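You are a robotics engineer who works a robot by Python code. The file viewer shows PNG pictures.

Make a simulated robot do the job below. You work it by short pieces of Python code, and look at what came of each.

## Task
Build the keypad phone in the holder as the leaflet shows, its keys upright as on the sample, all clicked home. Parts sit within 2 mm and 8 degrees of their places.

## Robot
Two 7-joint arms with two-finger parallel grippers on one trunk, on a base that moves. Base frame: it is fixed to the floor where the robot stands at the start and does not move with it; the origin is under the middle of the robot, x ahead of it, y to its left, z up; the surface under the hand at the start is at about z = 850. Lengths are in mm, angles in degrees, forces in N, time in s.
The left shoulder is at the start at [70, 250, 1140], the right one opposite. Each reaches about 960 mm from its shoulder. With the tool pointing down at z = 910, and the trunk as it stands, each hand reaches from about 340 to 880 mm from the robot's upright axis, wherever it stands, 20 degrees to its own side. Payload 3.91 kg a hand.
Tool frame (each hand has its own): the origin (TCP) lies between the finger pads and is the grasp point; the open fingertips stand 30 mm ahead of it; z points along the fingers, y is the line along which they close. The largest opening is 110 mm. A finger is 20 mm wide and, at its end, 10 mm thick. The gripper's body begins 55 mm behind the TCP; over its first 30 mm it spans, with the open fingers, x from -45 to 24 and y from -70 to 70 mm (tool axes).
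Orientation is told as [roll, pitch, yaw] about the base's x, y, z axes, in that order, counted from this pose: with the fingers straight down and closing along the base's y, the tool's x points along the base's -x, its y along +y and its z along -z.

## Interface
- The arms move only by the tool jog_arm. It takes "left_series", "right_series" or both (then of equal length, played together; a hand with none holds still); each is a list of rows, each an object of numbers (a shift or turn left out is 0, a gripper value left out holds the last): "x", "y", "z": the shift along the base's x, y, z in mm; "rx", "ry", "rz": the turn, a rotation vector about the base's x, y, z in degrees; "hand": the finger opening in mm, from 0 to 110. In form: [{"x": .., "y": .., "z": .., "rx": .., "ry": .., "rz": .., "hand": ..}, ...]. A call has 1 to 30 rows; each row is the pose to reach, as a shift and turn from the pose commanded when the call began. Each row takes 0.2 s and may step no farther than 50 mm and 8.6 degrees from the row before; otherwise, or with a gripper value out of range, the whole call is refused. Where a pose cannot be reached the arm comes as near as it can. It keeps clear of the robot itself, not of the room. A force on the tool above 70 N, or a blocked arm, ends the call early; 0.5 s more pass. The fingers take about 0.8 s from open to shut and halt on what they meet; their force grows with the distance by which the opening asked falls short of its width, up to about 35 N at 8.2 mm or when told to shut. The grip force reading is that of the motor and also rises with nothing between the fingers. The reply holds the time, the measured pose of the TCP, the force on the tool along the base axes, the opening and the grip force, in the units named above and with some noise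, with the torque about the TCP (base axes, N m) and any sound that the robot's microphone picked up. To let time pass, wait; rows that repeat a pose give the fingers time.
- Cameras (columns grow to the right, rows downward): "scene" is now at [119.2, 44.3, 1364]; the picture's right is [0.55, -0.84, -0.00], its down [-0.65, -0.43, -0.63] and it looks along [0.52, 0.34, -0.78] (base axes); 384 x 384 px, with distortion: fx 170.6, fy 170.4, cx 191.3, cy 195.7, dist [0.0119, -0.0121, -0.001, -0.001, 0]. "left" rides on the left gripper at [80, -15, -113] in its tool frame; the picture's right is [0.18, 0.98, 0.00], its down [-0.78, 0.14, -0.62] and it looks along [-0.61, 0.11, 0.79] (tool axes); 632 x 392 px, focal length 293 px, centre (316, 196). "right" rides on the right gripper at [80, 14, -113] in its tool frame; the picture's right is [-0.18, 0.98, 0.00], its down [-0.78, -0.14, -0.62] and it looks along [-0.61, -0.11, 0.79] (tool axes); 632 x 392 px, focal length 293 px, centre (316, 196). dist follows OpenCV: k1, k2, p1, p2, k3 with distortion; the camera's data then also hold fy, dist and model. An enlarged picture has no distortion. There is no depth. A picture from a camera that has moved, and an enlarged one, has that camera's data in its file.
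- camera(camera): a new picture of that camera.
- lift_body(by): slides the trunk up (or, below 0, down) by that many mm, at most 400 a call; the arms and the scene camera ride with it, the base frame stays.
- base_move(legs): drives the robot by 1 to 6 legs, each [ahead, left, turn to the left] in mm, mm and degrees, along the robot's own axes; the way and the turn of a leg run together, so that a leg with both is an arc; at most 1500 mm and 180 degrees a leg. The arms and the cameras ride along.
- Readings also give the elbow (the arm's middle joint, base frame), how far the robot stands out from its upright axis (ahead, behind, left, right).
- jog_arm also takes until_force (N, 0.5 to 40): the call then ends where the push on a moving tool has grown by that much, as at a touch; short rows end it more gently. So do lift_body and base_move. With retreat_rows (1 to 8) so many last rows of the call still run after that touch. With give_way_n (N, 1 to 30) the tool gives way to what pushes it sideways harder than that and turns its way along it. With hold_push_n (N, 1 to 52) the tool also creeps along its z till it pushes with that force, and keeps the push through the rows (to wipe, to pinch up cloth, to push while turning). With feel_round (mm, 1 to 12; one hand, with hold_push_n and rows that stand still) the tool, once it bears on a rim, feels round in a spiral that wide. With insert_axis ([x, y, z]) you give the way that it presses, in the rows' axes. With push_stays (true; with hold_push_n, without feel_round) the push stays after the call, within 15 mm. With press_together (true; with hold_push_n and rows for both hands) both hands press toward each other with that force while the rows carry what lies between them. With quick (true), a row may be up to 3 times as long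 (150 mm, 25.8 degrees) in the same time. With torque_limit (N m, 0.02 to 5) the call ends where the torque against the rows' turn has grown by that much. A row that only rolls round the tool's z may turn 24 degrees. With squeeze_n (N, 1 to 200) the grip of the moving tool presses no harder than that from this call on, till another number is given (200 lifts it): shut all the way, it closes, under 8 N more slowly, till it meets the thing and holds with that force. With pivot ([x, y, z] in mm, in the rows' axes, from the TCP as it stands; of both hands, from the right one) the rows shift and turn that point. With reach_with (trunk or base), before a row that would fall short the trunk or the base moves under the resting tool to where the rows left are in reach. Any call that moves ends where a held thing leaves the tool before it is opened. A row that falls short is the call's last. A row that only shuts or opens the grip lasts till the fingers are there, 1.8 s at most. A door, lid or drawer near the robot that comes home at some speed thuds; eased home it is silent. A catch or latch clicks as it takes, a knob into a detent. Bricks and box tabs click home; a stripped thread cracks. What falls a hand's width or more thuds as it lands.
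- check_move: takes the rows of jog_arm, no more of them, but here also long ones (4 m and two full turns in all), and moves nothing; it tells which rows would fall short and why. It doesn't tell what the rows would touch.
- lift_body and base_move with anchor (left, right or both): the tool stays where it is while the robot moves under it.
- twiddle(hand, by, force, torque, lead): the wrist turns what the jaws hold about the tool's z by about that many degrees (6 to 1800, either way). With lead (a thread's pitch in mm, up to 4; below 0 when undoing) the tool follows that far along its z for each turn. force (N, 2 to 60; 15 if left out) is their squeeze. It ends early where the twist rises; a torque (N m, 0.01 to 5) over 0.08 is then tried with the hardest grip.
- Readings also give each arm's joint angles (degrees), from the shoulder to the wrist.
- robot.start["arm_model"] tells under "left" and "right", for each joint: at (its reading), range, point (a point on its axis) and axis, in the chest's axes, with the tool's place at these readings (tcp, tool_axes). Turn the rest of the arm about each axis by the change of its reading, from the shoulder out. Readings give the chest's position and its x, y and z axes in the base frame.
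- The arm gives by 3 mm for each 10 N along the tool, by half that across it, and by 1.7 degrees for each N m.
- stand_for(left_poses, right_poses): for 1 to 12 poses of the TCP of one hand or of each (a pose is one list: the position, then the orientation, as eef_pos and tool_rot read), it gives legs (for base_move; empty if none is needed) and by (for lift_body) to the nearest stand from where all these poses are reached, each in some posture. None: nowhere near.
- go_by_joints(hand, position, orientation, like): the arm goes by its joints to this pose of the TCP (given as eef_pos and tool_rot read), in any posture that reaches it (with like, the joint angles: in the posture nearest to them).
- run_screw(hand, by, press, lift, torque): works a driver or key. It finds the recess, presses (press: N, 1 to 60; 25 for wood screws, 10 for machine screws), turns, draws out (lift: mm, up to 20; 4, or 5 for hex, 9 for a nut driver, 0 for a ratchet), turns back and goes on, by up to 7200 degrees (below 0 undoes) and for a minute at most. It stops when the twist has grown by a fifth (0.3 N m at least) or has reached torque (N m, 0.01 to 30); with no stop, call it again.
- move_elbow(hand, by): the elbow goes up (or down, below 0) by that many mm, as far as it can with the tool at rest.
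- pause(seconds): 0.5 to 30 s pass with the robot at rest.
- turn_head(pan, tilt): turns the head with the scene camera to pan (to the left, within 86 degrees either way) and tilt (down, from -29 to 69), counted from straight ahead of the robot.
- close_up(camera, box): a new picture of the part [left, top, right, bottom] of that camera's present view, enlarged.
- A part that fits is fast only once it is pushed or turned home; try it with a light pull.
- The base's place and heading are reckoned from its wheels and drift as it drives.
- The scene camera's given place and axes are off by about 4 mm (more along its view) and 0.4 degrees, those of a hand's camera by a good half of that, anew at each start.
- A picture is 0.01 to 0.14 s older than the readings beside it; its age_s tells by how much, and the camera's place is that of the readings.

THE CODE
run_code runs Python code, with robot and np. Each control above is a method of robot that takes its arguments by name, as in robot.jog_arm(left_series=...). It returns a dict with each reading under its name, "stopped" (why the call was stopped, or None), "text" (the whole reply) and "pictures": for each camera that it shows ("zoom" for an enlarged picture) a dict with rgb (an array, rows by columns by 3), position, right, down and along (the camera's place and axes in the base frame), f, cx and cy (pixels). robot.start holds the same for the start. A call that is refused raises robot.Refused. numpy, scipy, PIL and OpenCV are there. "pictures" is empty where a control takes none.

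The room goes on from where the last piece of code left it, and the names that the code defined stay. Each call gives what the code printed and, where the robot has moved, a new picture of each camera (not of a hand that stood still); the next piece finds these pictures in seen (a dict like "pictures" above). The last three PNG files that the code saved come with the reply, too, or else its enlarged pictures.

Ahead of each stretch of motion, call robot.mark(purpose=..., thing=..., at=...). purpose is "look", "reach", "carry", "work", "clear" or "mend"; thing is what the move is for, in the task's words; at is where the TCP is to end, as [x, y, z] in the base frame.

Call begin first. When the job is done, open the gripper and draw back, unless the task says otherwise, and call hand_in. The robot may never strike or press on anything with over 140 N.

Request:
begin()

```text
The code runs in /workdir/runs/start0.
t: 0.0
left_eef_pos: [478.6, 540.8, 1167.1]
left_tool_rot: [-0.1, 0.1, -0.1]
left_ft_force: [-0.1, 0.6, -0.2]
left_moment: [0.0, 0.0, -0.02]
left_grip_width: 110.0
left_finger_force: 0.0
left_joint angles: [125.3, 77.8, -97.9, 96.5, 100.8, -115.4, 20.6]
left_elbow: [154.0, 636.5, 1196.7]
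right_eef_pos: [501.1, 4.1, 1107.6]
right_tool_rot: [-0.1, 0.1, 0.0]
right_ft_force: [-0.4, 0.4, -0.4]
right_moment: [0.02, 0.03, -0.01]
right_grip_width: 110.0
right_finger_force: 0.1
right_joint angles: [91.8, 15.6, -67.9, 101.2, -83.7, 111.7, -92.9]
right_elbow: [459.8, -341.7, 1161.0]
trunk travel left (down, up): [-575.0, 365.0]
robot x, y, heading: [2.9, -0.7, 0.0]
stands out: [546.0, 290.0, 706.0, 409.0]
chest position: [4.2, 0.7, 1139.2]
chest axes: [[1.0, 0.0, -0.0035], [0.0, 1.0, -0.0018], [0.0035, 0.0018, 1.0]]
head pan, tilt: [33.1, 51.1]
at 0 s; pictures: scene, right, left
```

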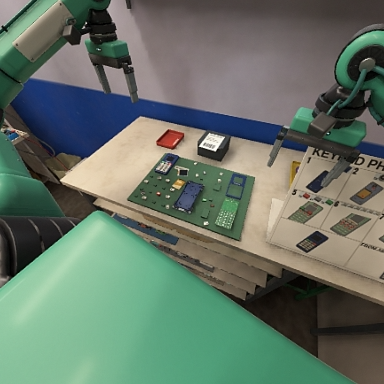

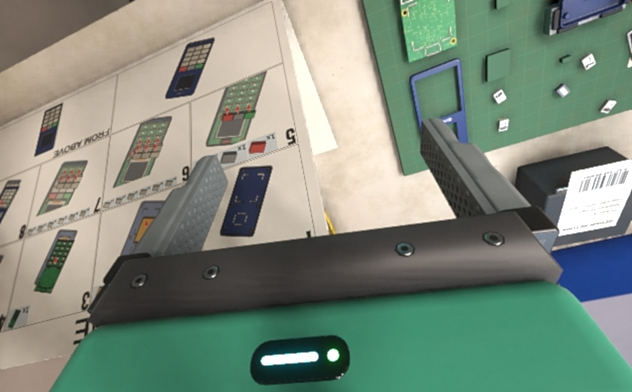

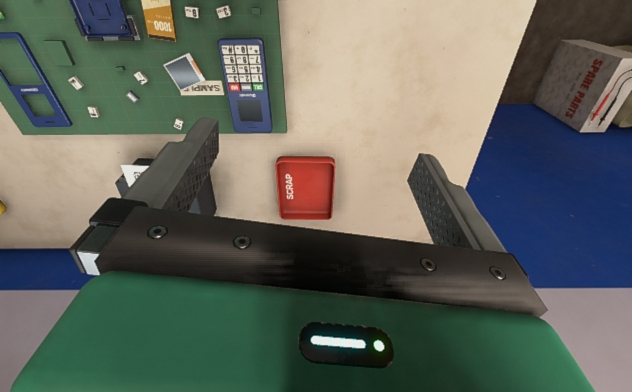

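```python
from PIL import Image
import cv2, json
print({k:(v if k not in('pictures','text','arm_model') else None) for k,v in robot.start.items()})
for c,p in robot.start['pictures'].items():
    print(c,{k:v for k,v in p.items() if k!='rgb'})
def zoom(cam,box,name):
    r=robot.close_up(camera=cam,box=box)
    p=r['pictures']['zoom']
    Image.fromarray(p['rgb']).save(name+'.png')
    print(name,p['rgb'].shape,{k:v for k,v in p.items() if k!='rgb'})
    return p
Z={}
Z['s_mat']=zoom('scene',[120,130,260,270],'s_mat')
Z['s_leaf']=zoom('scene',[264,140,384,290],'s_leaf')
Z['r_leaf']=zoom('right',[0,0,330,370],'r_leaf')
```

```text
{'stopped': None, 'text': None, 't': 0.0, 'left_eef_pos': [478.6, 540.8, 1167.1], 'left_tool_rot': [-0.1, 0.1, -0.1], 'left_ft_force': [-0.1, 0.6, -0.2], 'left_moment': [0.0, 0.0, -0.02], 'left_grip_width': 110.0, 'left_finger_force': 0.0, 'left_joint angles': [125.3, 77.8, -97.9, 96.5, 100.8, -115.4, 20.6], 'left_elbow': [154.0, 636.5, 1196.7], 'right_eef_pos': [501.1, 4.1, 1107.6], 'right_tool_rot': [-0.1, 0.1, 0.0], 'right_ft_force': [-0.4, 0.4, -0.4], 'right_moment': [0.02, 0.03, -0.01], 'right_grip_width': 110.0, 'right_finger_force': 0.1, 'right_joint angles': [91.8, 15.6, -67.9, 101.2, -83.7, 111.7, -92.9], 'right_elbow': [459.8, -341.7, 1161.0], 'trunk travel left (down, up)': [-575.0, 365.0], 'robot x, y, heading': [2.9, -0.7, 0.0], 'stands out': [546.0, 290.0, 706.0, 409.0], 'chest position': [4.2, 0.7, 1139.2], 'chest axes': [[1.0, 0.0, -0.0035], [0.0, 1.0, -0.0018], [0.0035, 0.0018, 1.0]], 'head pan, tilt': [33.1, 51.1], 'pictures': None, 'arm_model': None}
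scene {'position': array([ 119.2,   44.3, 1364. ]), 'right': array([ 5.455e-01, -8.381e-01, -4.000e-04]), 'down': array([-0.6541, -0.4254, -0.6254]), 'along': array([ 0.524 ,  0.3414, -0.7803]), 'f': 170.6, 'cx': 191.3, 'cy': 195.7, 'fy': 170.4, 'dist': array([ 0.0119, -0.0121, -0.001 , -0.001 ,  0.    ]), 'model': 'radial', 'age_s': 0.024}
right {'position': array([ 420.6,   18.2, 1220.3]), 'right': array([ 0.1784,  0.984 , -0.0033]), 'down': array([ 0.7764, -0.1387,  0.6148]), 'along': array([ 0.6045, -0.1122, -0.7886]), 'f': 292.7, 'cx': 316.0, 'cy': 196.0, 'age_s': 0.036}
left {'position': array([ 397.5,  527.7, 1280.4]), 'right': array([-1.776e-01,  9.841e-01, -1.000e-04]), 'down': array([0.7768, 0.1403, 0.6139]), 'along': array([ 0.6041,  0.1089, -0.7894]), 'f': 292.7, 'cx': 316.0, 'cy': 196.0, 'age_s': 0.029}
s_mat (384, 384, 3) {'position': array([ 119.2,   44.3, 1364. ]), 'right': array([ 5.455e-01, -8.381e-01, -4.000e-04]), 'down': array([-0.6541, -0.4254, -0.6254]), 'along': array([ 0.524 ,  0.3414, -0.7803]), 'f': 468.2, 'cx': 195.2, 'cy': 179.9, 'age_s': 0.024}
s_leaf (384, 384, 3) {'position': array([ 119.2,   44.3, 1364. ]), 'right': array([ 5.455e-01, -8.381e-01, -4.000e-04]), 'down': array([-0.6541, -0.4254, -0.6254]), 'along': array([ 0.524 ,  0.3414, -0.7803]), 'f': 430.1, 'cx': -147.1, 'cy': 141.1, 'age_s': 0.024}
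r_leaf (392, 632, 3) {'position': array([ 420.6,   18.2, 1220.3]), 'right': array([ 0.1784,  0.984 , -0.0033]), 'down': array([ 0.7764, -0.1387,  0.6148]), 'along': array([ 0.6045, -0.1122, -0.7886]), 'f': 310.1, 'cx': 334.8, 'cy': 207.7, 'age_s': 0.036}
at 0 s; pictures: s_mat.png, s_leaf.png, r_leaf.png
```

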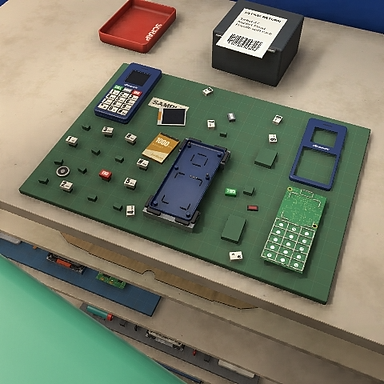

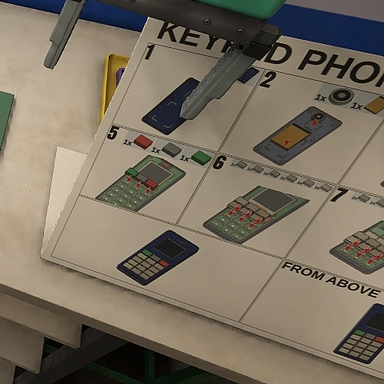

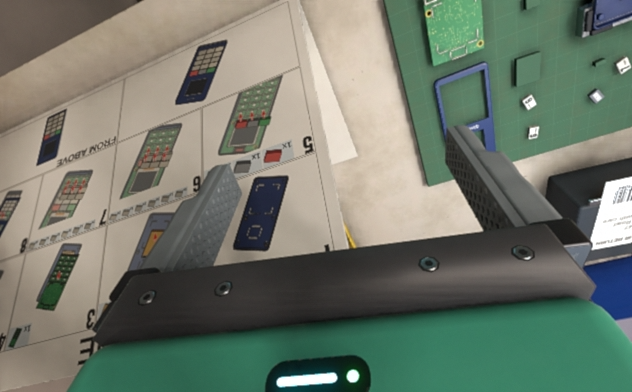

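```python
def cu(cam,box):
    return robot.close_up(camera=cam,box=[float(b) for b in box])['pictures']['zoom']
def proj(p,P):
    P=np.asarray(P,float); d=P-p['position']
    x=d@p['right'];y=d@p['down'];z=d@p['along']
    return np.stack([p['cx']+p['f']*x/z,p['cy']+p.get('fy',p['f'])*y/z],-1)
def ray(p,u,v):
    d=p['right']*(u-p['cx'])/p['f']+p['down']*(v-p['cy'])/p.get('fy',p['f'])+p['along']
    return d/np.linalg.norm(d)
def onz(p,u,v,z):
    d=ray(p,u,v); return p['position']+d*(z-p['position'][2])/d[2]
def mosaic(cam,box,k=6):
    # pinhole mosaic at k times
    base=robot.camera(camera=cam)['pictures'][cam]
    H,W=base['rgb'].shape[:2]
    tw,th=W/k,H/k
    l,t,r,b=box
    nx=int(np.ceil((r-l)/(tw*0.9)));ny=int(np.ceil((b-t)/(th*0.9)))
    out=np.zeros((int((b-t)*k),int((r-l)*k),3),np.uint8)
    f=base['f']*k; cx=(base['cx']-l)*k; cy=(base['cy']-t)*k
    for i in range(nx):
        for j in range(ny):
            x0=min(l+i*tw*0.9,W-tw); y0=min(t+j*th*0.9,H-th)
            p=cu(cam,[x0,y0,x0+tw,y0+th])
            s=f/p['f']
            M=np.array([[s,0,cx-s*p['cx']],[0,s,cy-s*p['cy']]])
            w=cv2.warpAffine(p['rgb'],M,out.shape[1::-1],flags=cv2.INTER_CUBIC)
            m=np.zeros(p['rgb'].shape[:2],np.uint8); m[2:-2,2:-2]=1
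            m=cv2.warpAffine(m,M,out.shape[1::-1],flags=cv2.INTER_NEAREST)>0
            out[m]=w[m]
    return dict(rgb=out,position=p['position'],right=p['right'],down=p['down'],along=p['along'],f=f,cx=cx,cy=cy)
def save(img,name): Image.fromarray(np.ascontiguousarray(img)).save(name+'.png')
M={}
M['s_mat']=mosaic('scene',[120,140,262,250]); save(M['s_mat']['rgb'],'a')
M['r_leaf']=mosaic('right',[0,0,330,370]); save(cv2.resize(M['r_leaf']['rgb'][::-1,::-1],None,fx=0.75,fy=0.75,interpolation=cv2.INTER_AREA),'b')
M['s_leaf']=mosaic('scene',[264,140,384,290]); save(M['s_leaf']['rgb'],'c')
```

```text
at 0 s; pictures: a.png, b.png, c.png
```

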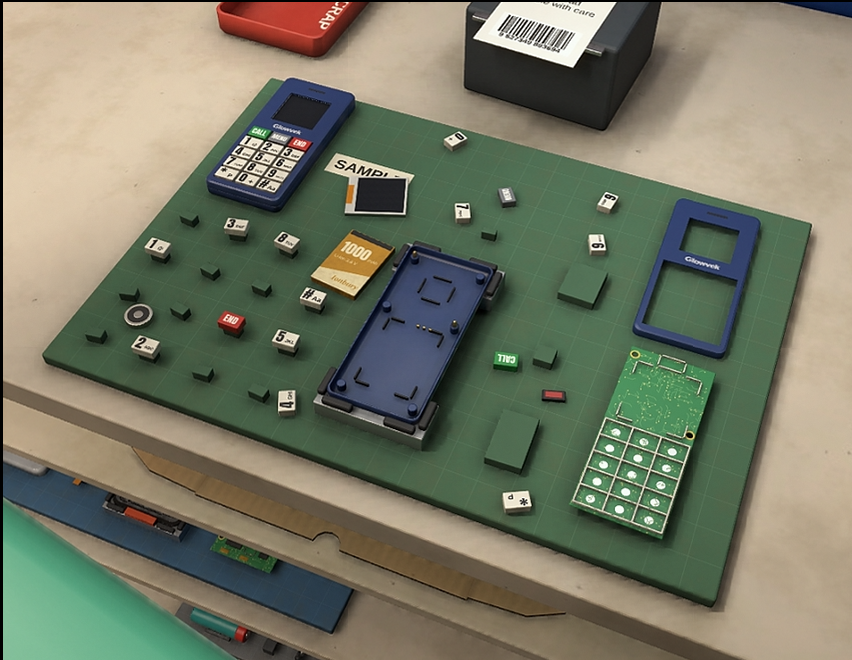

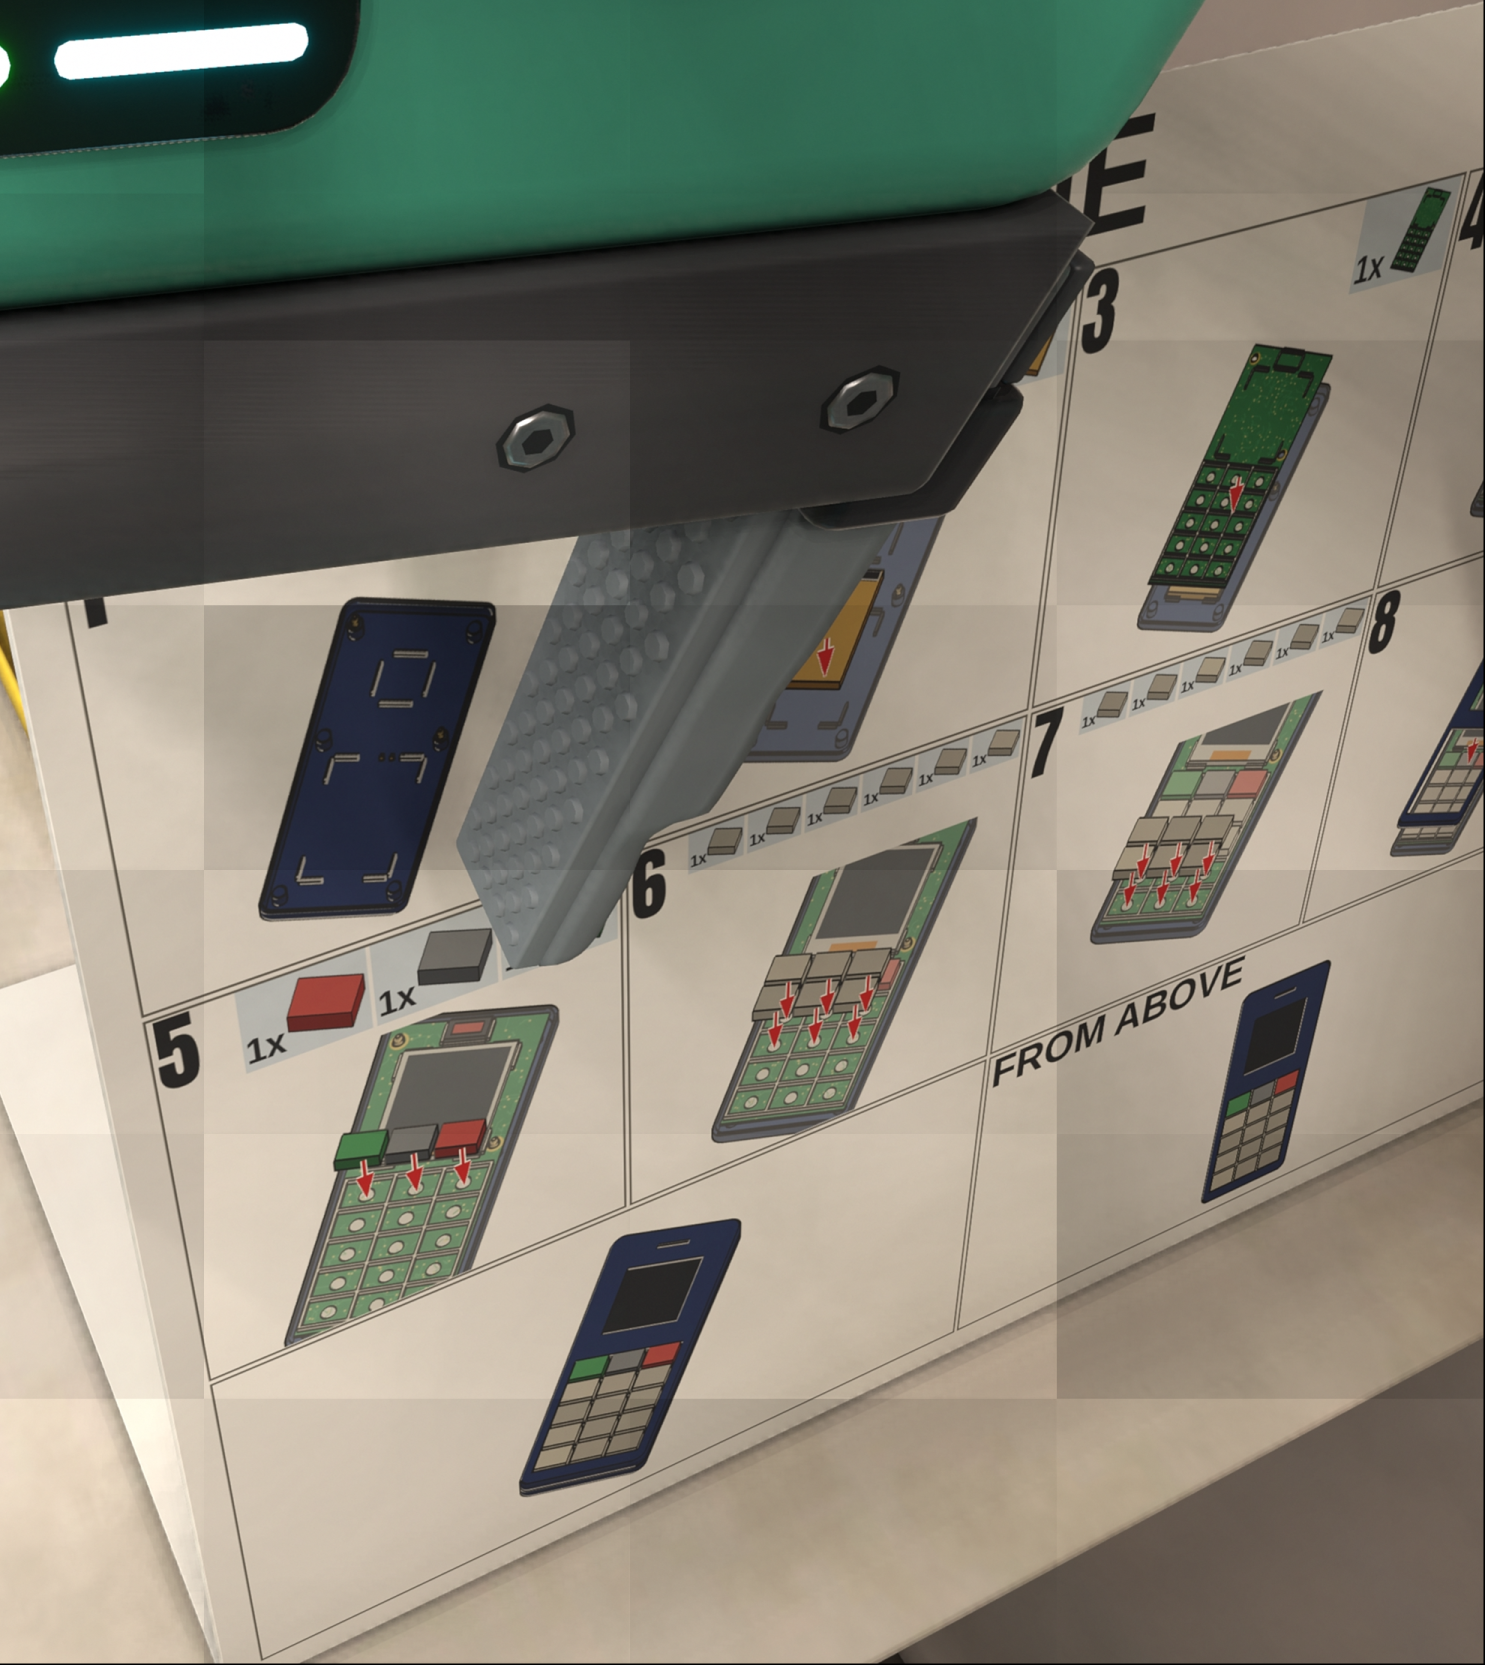

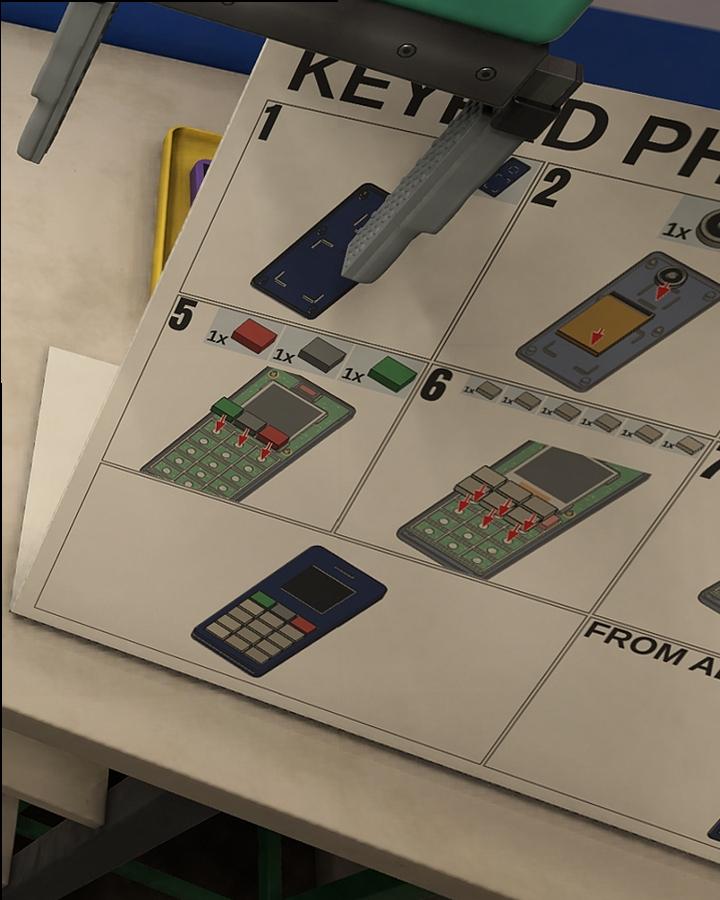

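```python
M['l_mat']=mosaic('left',[0,0,300,140]); save(M['l_mat']['rgb'][::-1,::-1],'a')
M['r_mat']=mosaic('right',[360,0,632,180]); save(M['r_mat']['rgb'][::-1,::-1],'b')
robot.mark(purpose="look",thing="leaflet",at=[501,4,1108])
r=robot.turn_head(pan=-12,tilt=42); print(r['text'])
M['s_leaf2']=mosaic('scene',[120,110,330,260]); save(M['s_leaf2']['rgb'],'c')
```

```text
t: 1.5
left_eef_pos: [478.8, 540.9, 1167.3]
left_tool_rot: [-0.1, 0.1, -0.1]
left_ft_force: [0.3, 0.2, 0.3]
left_moment: [-0.02, 0.0, -0.01]
left_grip_width: 110.0
left_finger_force: 0.0
left_joint angles: [125.3, 77.8, -97.8, 96.3, 100.9, -115.5, 20.5]
left_elbow: [156.0, 638.1, 1198.4]
right_eef_pos: [500.7, 4.2, 1107.7]
right_tool_rot: [-0.1, 0.1, 0.0]
right_ft_force: [-0.4, 0.0, -0.1]
right_moment: [-0.02, 0.0, -0.02]
right_grip_width: 110.0
right_finger_force: 0.1
right_joint angles: [91.9, 15.5, -67.9, 101.2, -83.6, 111.8, -92.8]
right_elbow: [459.8, -341.7, 1161.0]
trunk travel left (down, up): [-575.0, 365.0]
robot x, y, heading: [2.9, -0.7, 0.0]
stands out: [546.0, 290.0, 706.0, 409.0]
chest position: [4.2, 0.7, 1139.2]
chest axes: [[1.0, 0.0, -0.0035], [0.0, 1.0, -0.0018], [0.0035, 0.0018, 1.0]]
head pan, tilt: [-11.9, 41.9]
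at 2 s; pictures: scene, a.png, b.png, c.png
```

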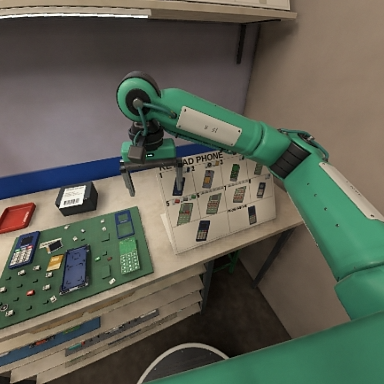

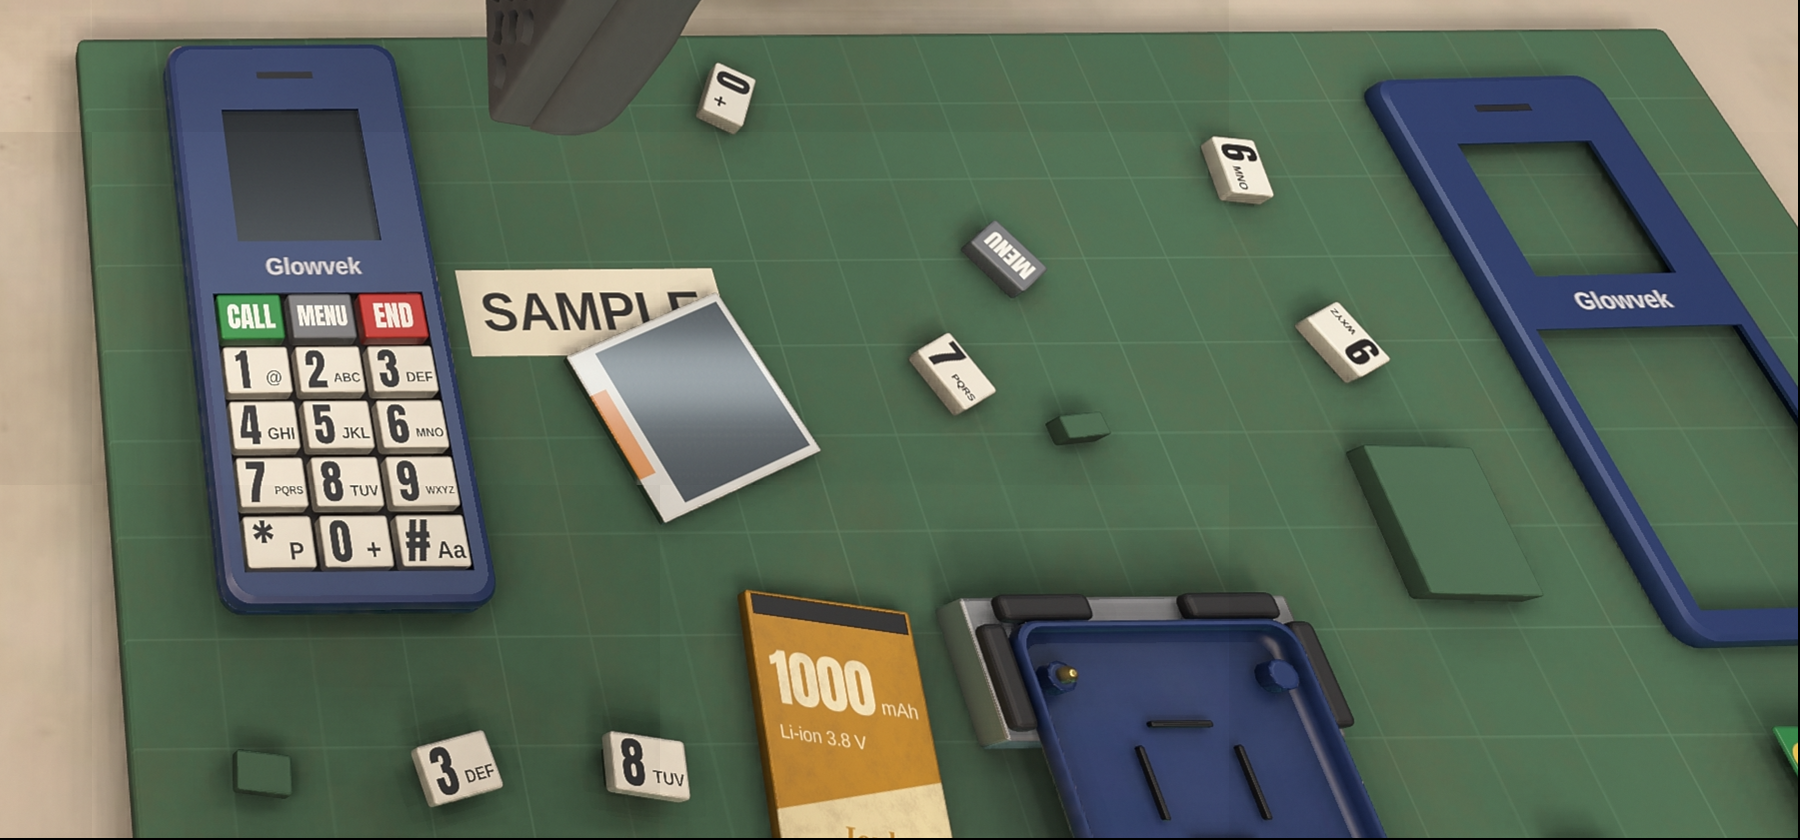

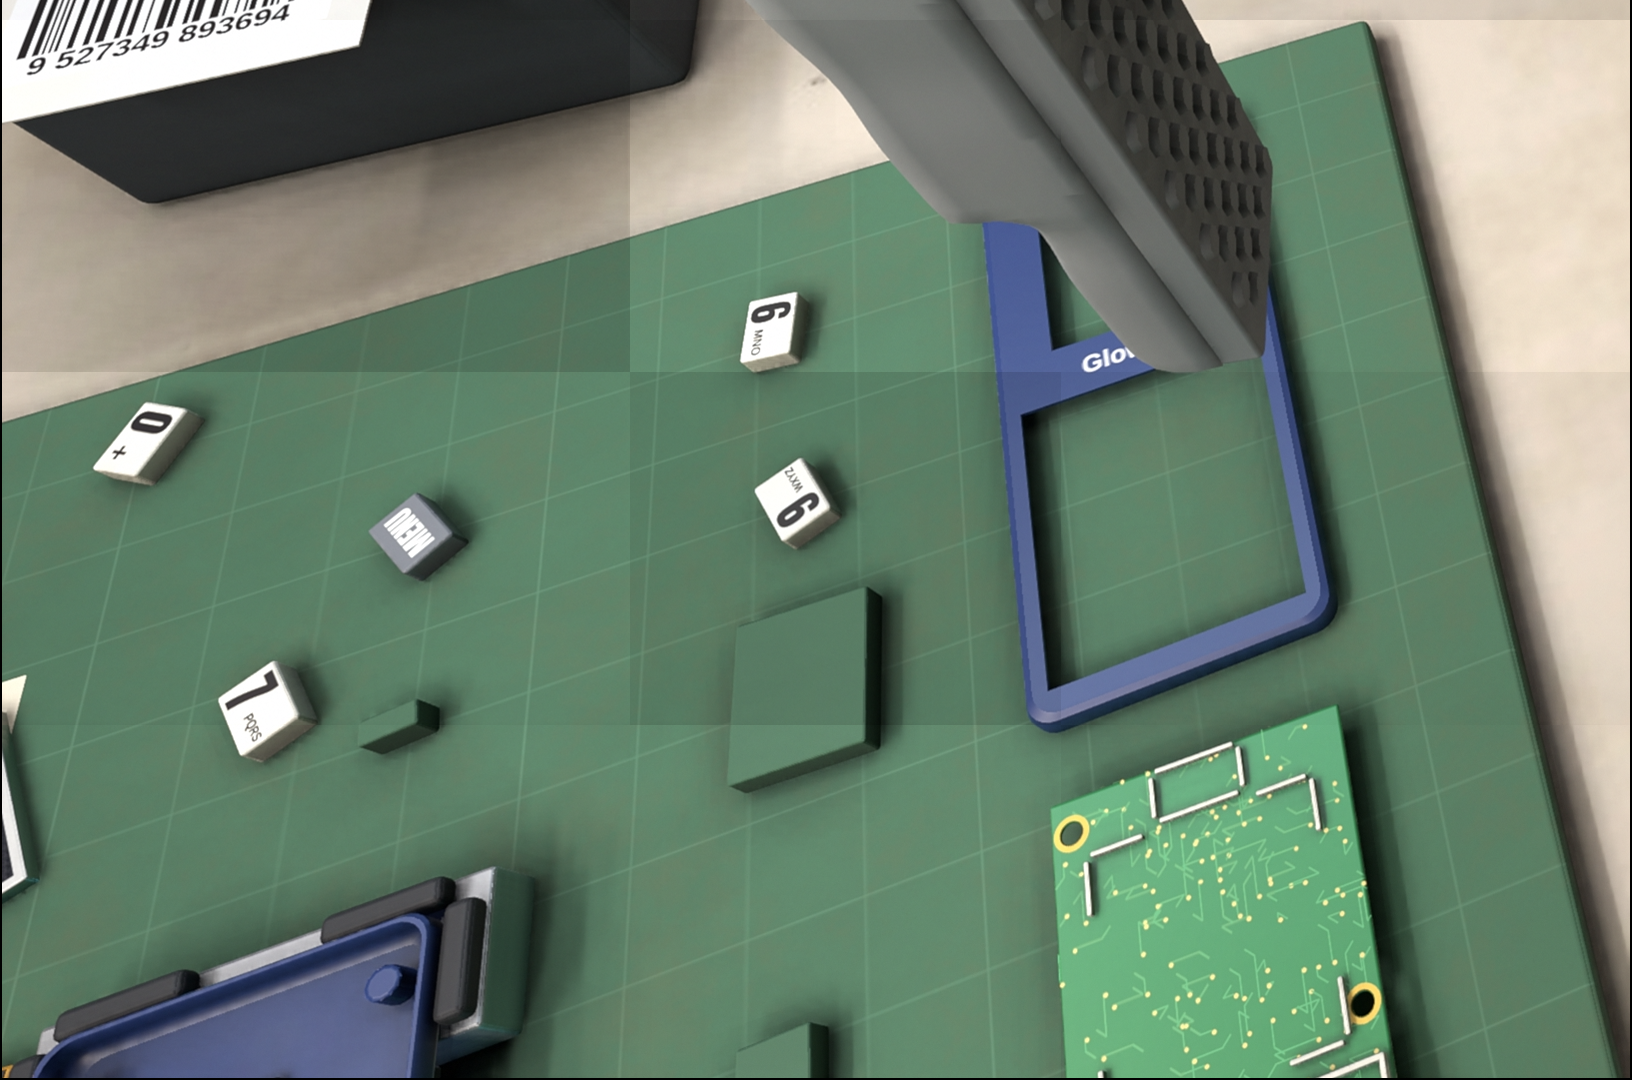

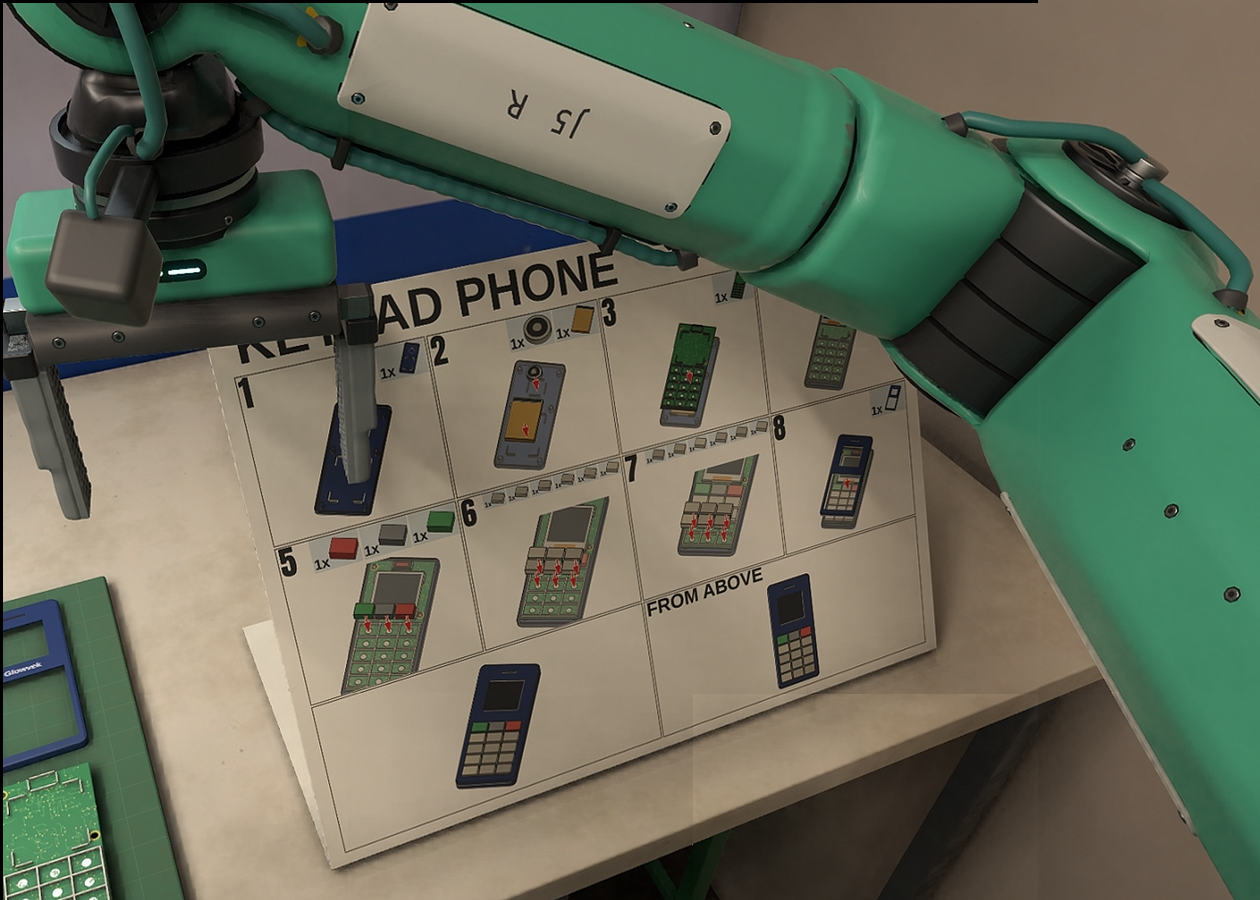

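```python
M['s_mat2']=mosaic('scene',[0,195,165,335]); save(M['s_mat2']['rgb'],'c')
def tri(obs):
    A=np.zeros((3,3));b=np.zeros(3)
    for p,u,v in obs:
        d=ray(p,u,v);Q=np.eye(3)-np.outer(d,d);A+=Q;b+=Q@p['position']
    X=np.linalg.solve(A,b)
    return X,[np.round(proj(p,X)-[u,v],1).tolist() for p,u,v in obs]
def flip(p,u,v):
    H,W=p['rgb'].shape[:2]; return (p,W-1-u,H-1-v)
L=M['l_mat'];R=M['r_mat'];S=M['s_mat']
print('mat far right',tri([flip(L,1664,30),flip(R,1368,22),(S,811,224)]))
print('mat far left',tri([flip(L,78,42),(S,271,79)]))
print('6',tri([flip(L,1238,152),flip(R,771,312),(S,609,198)]))
print('0',tri([flip(L,733,82),flip(R,151,422),(S,459,136)]))
print('7',tri([flip(L,947,352),flip(R,255,690),(S,462,207)]))
print('post',tri([flip(L,1277,675),flip(R,390,983)]))
def ortho(p,x0,x1,y0,y1,z,s=4):
    # picture up = +x, left = +y
    xs=np.arange(x1,x0,-1/s); ys=np.arange(y1,y0,-1/s)
    X,Y=np.meshgrid(xs,ys,indexing='ij')
    P=np.stack([X,Y,np.full_like(X,z)],-1)
    uv=proj(p,P).astype(np.float32)
    return cv2.remap(p['rgb'],uv[...,0],uv[...,1],cv2.INTER_CUBIC)
def grid(img,x0,x1,y0,y1,s,step=20):
    img=img.copy()
    for x in np.arange(np.ceil(x0/step)*step,x1,step):
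        v=int(round((x1-x)*s)); cv2.line(img,(0,v),(12,v),(255,255,0),1); cv2.putText(img,'%g'%x,(14,v+4),0,0.45,(255,255,0),1)
    for y in np.arange(np.ceil(y0/step)*step,y1,step):
        u=int(round((y1-y)*s)); cv2.line(img,(u,0),(u,12),(255,255,0),1); cv2.putText(img,'%g'%y,(u-14,26),0,0.45,(255,255,0),1)
    return img
save(grid(ortho(S,260,600,80,540,858,3),260,600,80,540,3),'a')
save(grid(ortho(M['s_mat2'],260,600,80,540,858,3),260,600,80,540,3),'b')
```

```text
mat far right (array([689.69545052, 100.75666001, 851.41883124]), [[-7.7, 6.2], [-11.3, 3.1], [-6.8, 1.0]])
mat far left (array([611.77811335, 517.51194371, 851.04593013]), [[-5.6, 8.6], [-2.6, 2.1]])
6 (array([628.65409739, 228.06471174, 859.49656929]), [[-7.9, 5.8], [-12.3, 3.1], [-5.6, 0.5]])
0 (array([625.20179236, 350.76394254, 860.7822759 ]), [[-8.1, 6.7], [-11.3, 4.8], [-5.2, 1.3]])
7 (array([563.97350002, 309.31079815, 860.35634222]), [[-7.2, 4.4], [-11.9, 5.4], [-4.6, 0.5]])
post (array([503.75536006, 261.93516041, 871.00865846]), [[0.2, 2.3], [0.8, -2.9]])
at 2 s; pictures: c.png, a.png, b.png
```

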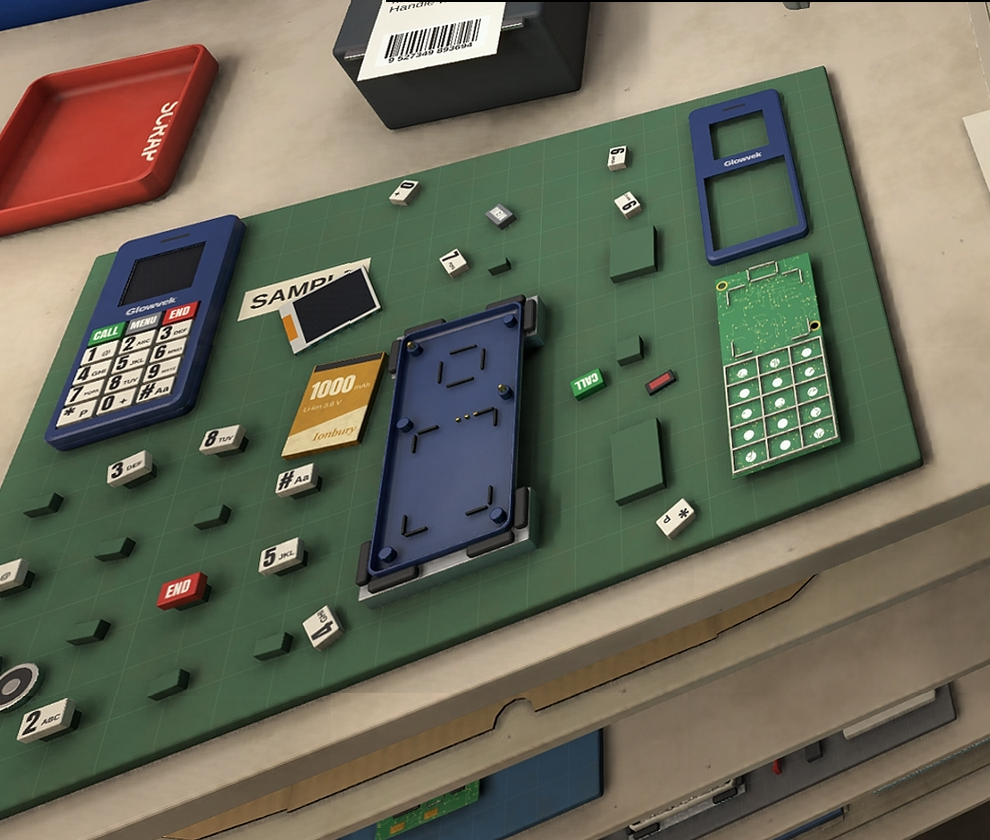

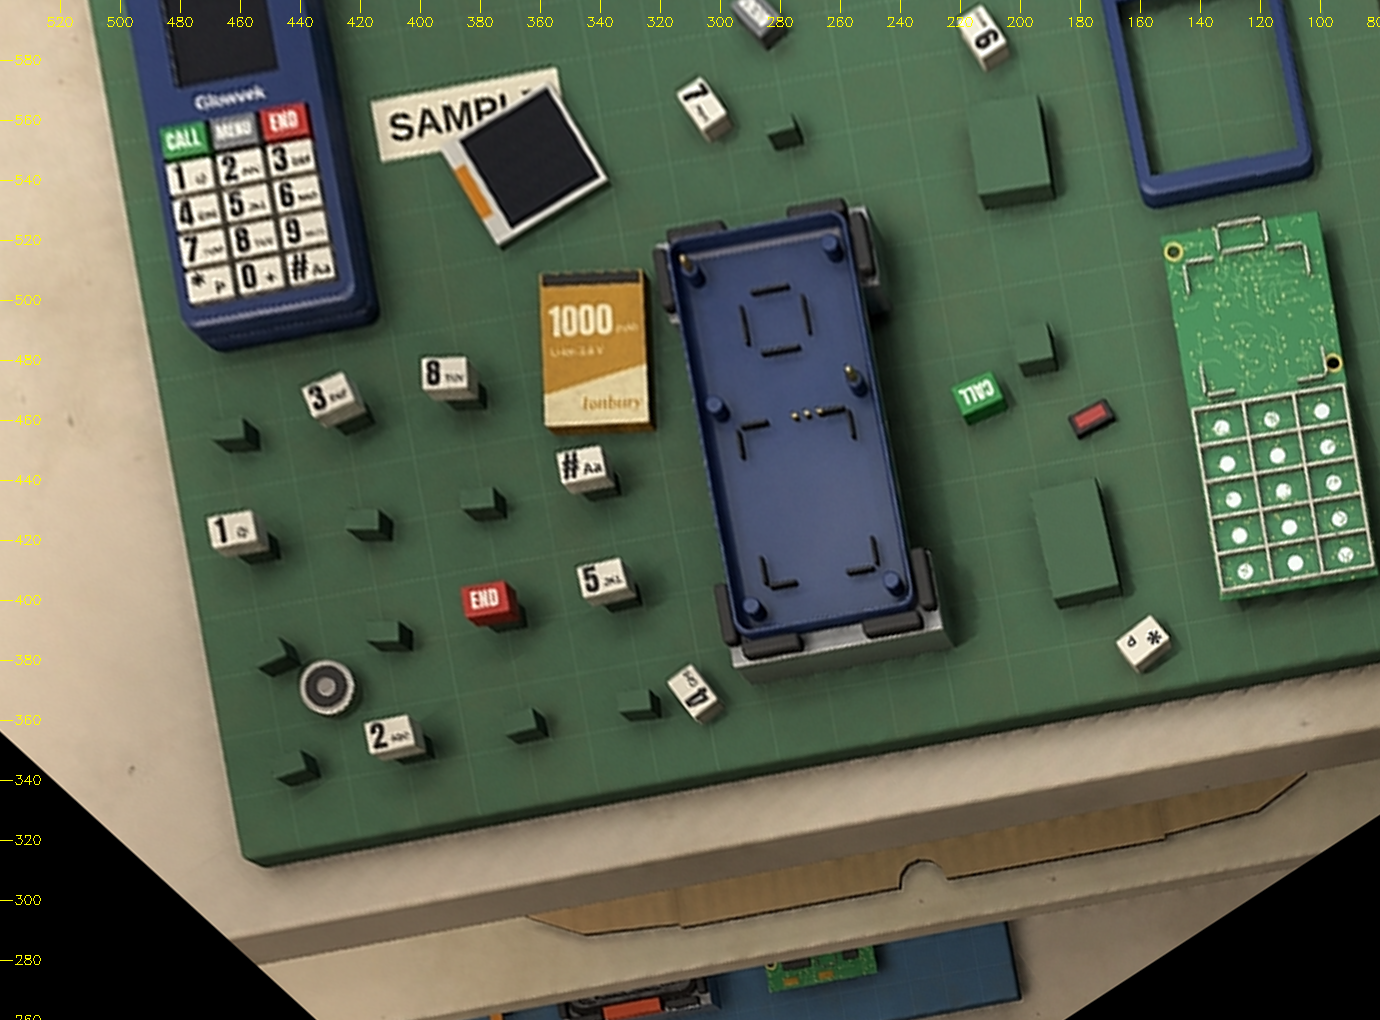

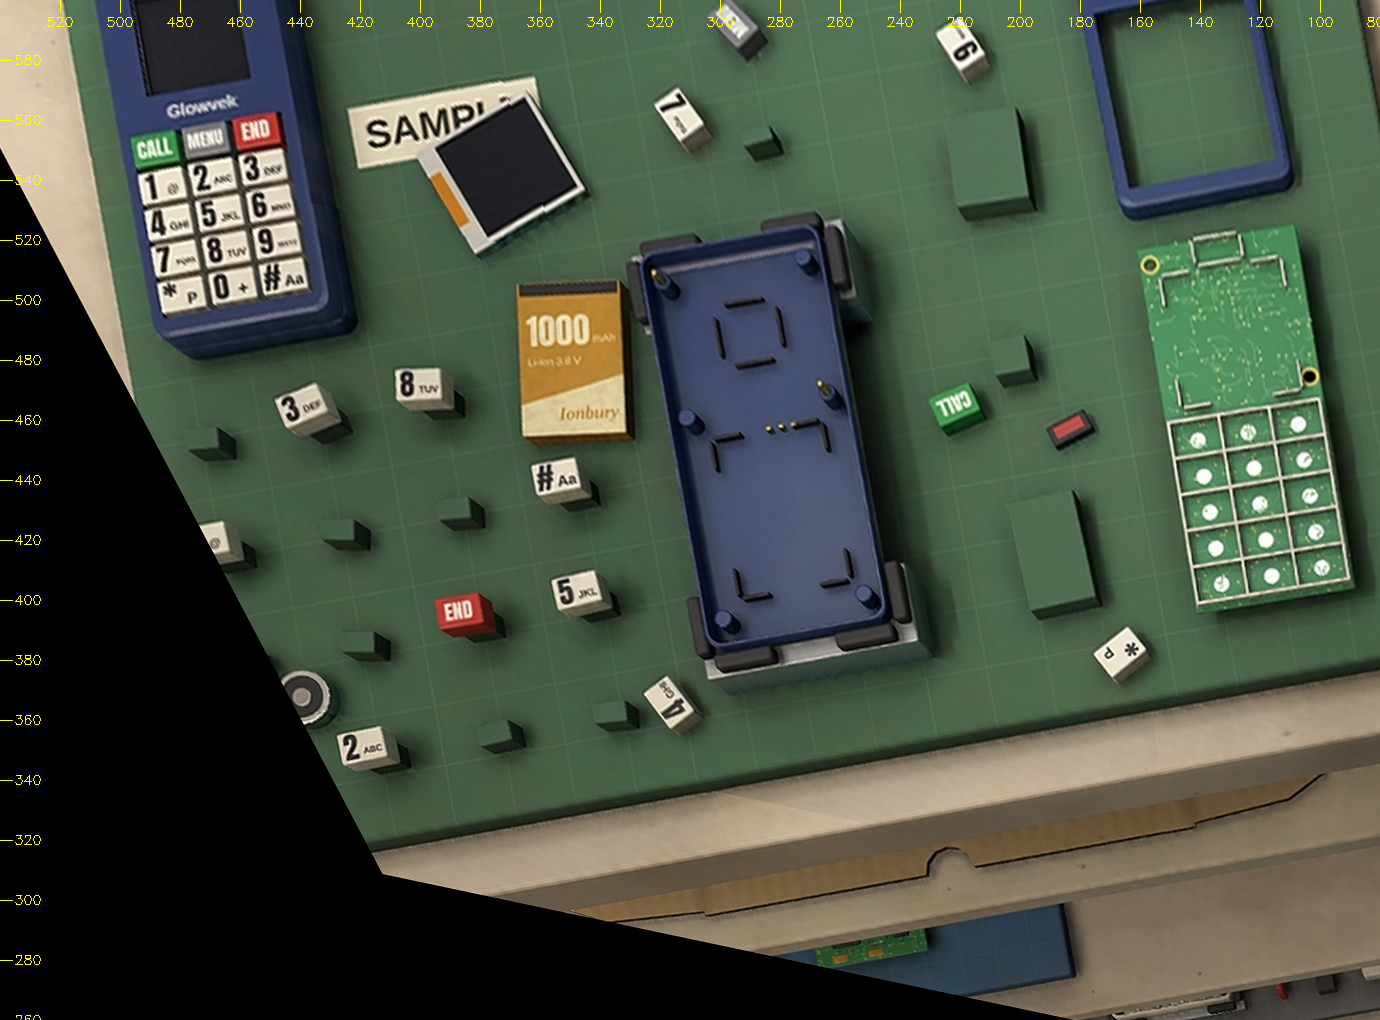

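```python
print(json.dumps(robot.start['arm_model'],default=lambda o:np.asarray(o).tolist()))
from scipy.spatial.transform import Rotation as Rot
R0=np.diag([-1.,1,-1])
def Rt(rpy): return Rot.from_euler('xyz',rpy,degrees=True).as_matrix()@R0
def totool(p,pos,rpy):
    Rm=Rt(rpy); q=dict(p)
    q['position']=Rm.T@(p['position']-np.array(pos))
    for k in('right','down','along'): q[k]=Rm.T@p[k]
    return q
r=robot.camera(camera='left'); print(r.keys()); print(r['text'])
FL=mosaic('left',[120,100,520,260])
FLt=totool(FL,r['left_eef_pos'],r['left_tool_rot'])
print({k:v for k,v in FLt.items() if k!='rgb'})
def plane(p,O,eu,ev,nu,nv,s):
    U,V=np.meshgrid(np.arange(nu*s)/s,np.arange(nv*s)/s)
    P=np.array(O,float)+U[...,None]*np.array(eu)+V[...,None]*np.array(ev)
    uv=proj(p,P).astype(np.float32)
    return cv2.remap(p['rgb'],uv[...,0],uv[...,1],cv2.INTER_CUBIC)
ims=[]
for y in(-55,55):
    im=plane(FLt,[-20,y,-20],[1,0,0],[0,0,1],40,60,12)
    for a in range(0,41,5): cv2.line(im,(a*12,0),(a*12,720),(255,255,0) if a==20 else (90,90,0),1)
    for a in range(0,61,5): cv2.line(im,(0,a*12),(480,a*12),(255,255,0) if a in(20,50) else (90,90,0),1)
    ims.append(im)
save(np.hstack(ims),'a'); save(FL['rgb'][:,:],'b')
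```

```text
{"left": {"at": [125.28, 77.82, -97.87, 96.46, 100.84, -115.41, 20.57], "range": [[-66.0, 170.0], [-23.0, 147.0], [-147.0, 147.0], [2.0, 144.0], [-164.0, 164.0], [-115.0, 115.0], [-172.0, 172.0]], "point": [[66.0, 172.4, 0.9], [66.0, 248.0, 1.0], [86.6, 365.2, 15.9], [152.1, 634.7, 59.7], [257.3, 615.9, 114.5], [469.4, 535.8, 223.5], [469.7, 535.9, 168.5]], "axis": [[0.0, -1.0, -0.0018], [-0.5804, -0.0015, 0.8143], [-0.1718, -0.9773, -0.1242], [0.466, 0.0305, -0.8842], [-0.8431, 0.3184, -0.4334], [-0.3512, -0.9363, -0.0046], [-0.006, -0.0027, 1.0]], "slides": [false, false, false, false, false, false, false], "tcp": [470.5, 536.3, 33.5], "tool_axes": [[-1.0, -0.0001, -0.006], [-0.0001, 1.0, 0.0027], [0.006, 0.0027, -1.0]]}, "right": {"at": [91.84, 15.56, -67.9, 101.16, -83.68, 111.72, -92.87], "range": [[-66.0, 170.0], [-23.0, 147.0], [-147.0, 147.0], [2.0, 144.0], [-164.0, 164.0], [-115.0, 115.0], [-172.0, 172.0]], "point": [[66.0, -176.4, 0.2], [66.0, -252.0, 0.1], [181.5, -284.3, 4.2], [455.8, -341.6, 21.4], [480.8, -233.6, 67.7], [492.0, -0.4, 161.4], [492.3, -0.3, 106.4]], "axis": [[0.0, -1.0, -0.0018], [0.0356, 0.0018, -0.9994], [0.9627, -0.2684, 0.0338], [-0.1339, -0.3642, 0.9217], [0.0443, 0.9269, 0.3727], [-0.9987, 0.0501, -0.0058], [0.0059, 0.0025, -1.0]], "slides": [false, false, false, false, false, false, false], "tcp": [493.1, 0.0, -28.6], "tool_axes": [[-1.0, 0.0, -0.0059], [0.0, 1.0, 0.0025], [0.0059, 0.0025, -1.0]]}}
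dict_keys(['stopped', 'text', 'taken', 'pictures'])
taken
Traceback (most recent call last):
  File "code5", line 13, in <module>
    FLt=totool(FL,r['left_eef_pos'],r['left_tool_rot'])
                  ~^^^^^^^^^^^^^^^^
KeyError: 'left_eef_pos'
at 2 s; pictures: 116_zoom.png, 117_zoom.png, 118_zoom.png
```

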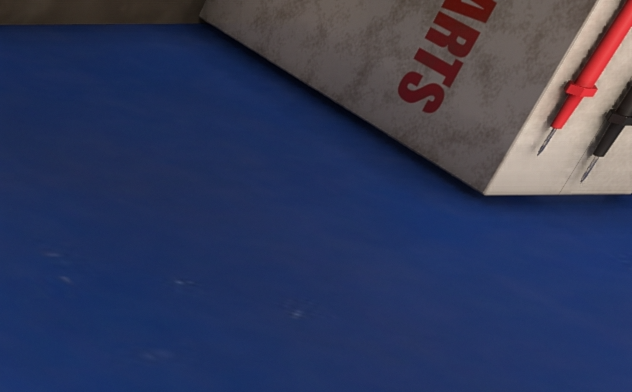

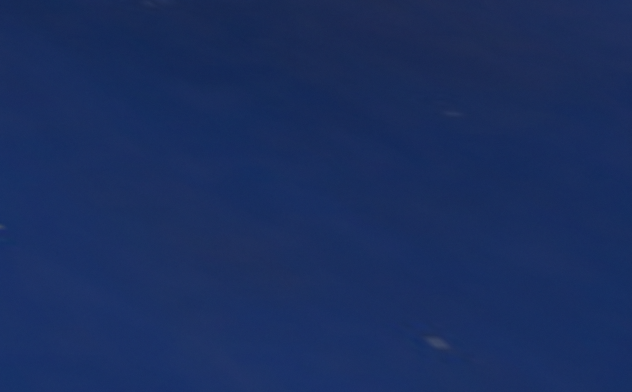

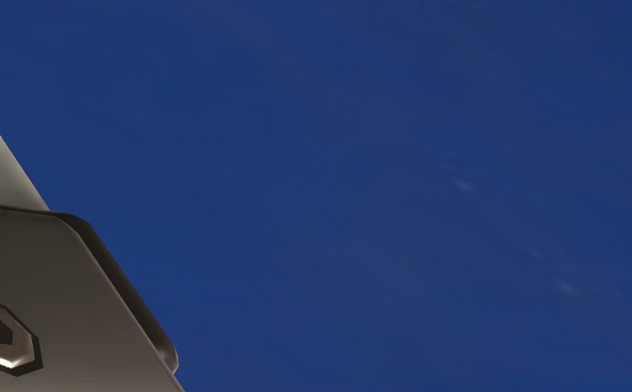

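```python
print(r['taken'])
FLt=totool(FL,[478.7,540.85,1167.2],[-0.1,0.1,-0.1])
print({k:v for k,v in FLt.items() if k!='rgb'})
for i in range(4):
    p=cu('left',[0,0,100,60]); print(p['position'],p['right'],p['along'])
def plane(p,O,eu,ev,nu,nv,s):
    U,V=np.meshgrid(np.arange(nu*s)/s,np.arange(nv*s)/s)
    P=np.array(O,float)+U[...,None]*np.array(eu)+V[...,None]*np.array(ev)
    uv=proj(p,P).astype(np.float32)
    return cv2.remap(p['rgb'],uv[...,0],uv[...,1],cv2.INTER_CUBIC)
ims=[]
for y in(-55,55):
    im=plane(FLt,[-20,y,-20],[1,0,0],[0,0,1],40,60,12)
    for a in range(0,41,5): cv2.line(im,(a*12,0),(a*12,720),(255,255,0) if a==20 else (90,90,0),1)
    for a in range(0,61,5): cv2.line(im,(0,a*12),(480,a*12),(255,255,0) if a in(20,50) else (90,90,0),1)
    ims.append(im)
save(np.hstack(ims),'a'); save(cv2.resize(FL['rgb'],None,fx=.75,fy=.75,interpolation=cv2.INTER_AREA),'b')
```

```text
{'position': array([  81.0754209 ,  -13.28918004, -113.43564836]), 'right': array([ 1.79415463e-01,  9.83788975e-01, -5.03894828e-04]), 'down': array([-0.77608183,  0.14118414, -0.6146028 ]), 'along': array([-0.60448848,  0.11062994,  0.78895429]), 'f': 1756.1999999999998, 'cx': 1176.0, 'cy': 576.0}
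[ 397.8  527.9 1280.8] [-1.777e-01  9.841e-01 -9.000e-04] [ 0.6033  0.1082 -0.7902]
[ 397.8  527.9 1280.8] [-1.777e-01  9.841e-01 -9.000e-04] [ 0.6033  0.1082 -0.7902]
[ 397.8  527.9 1280.8] [-1.777e-01  9.841e-01 -9.000e-04] [ 0.6033  0.1082 -0.7902]
[ 397.8  527.9 1280.8] [-1.777e-01  9.841e-01 -9.000e-04] [ 0.6033  0.1082 -0.7902]
at 2 s; pictures: a.png, b.png
```

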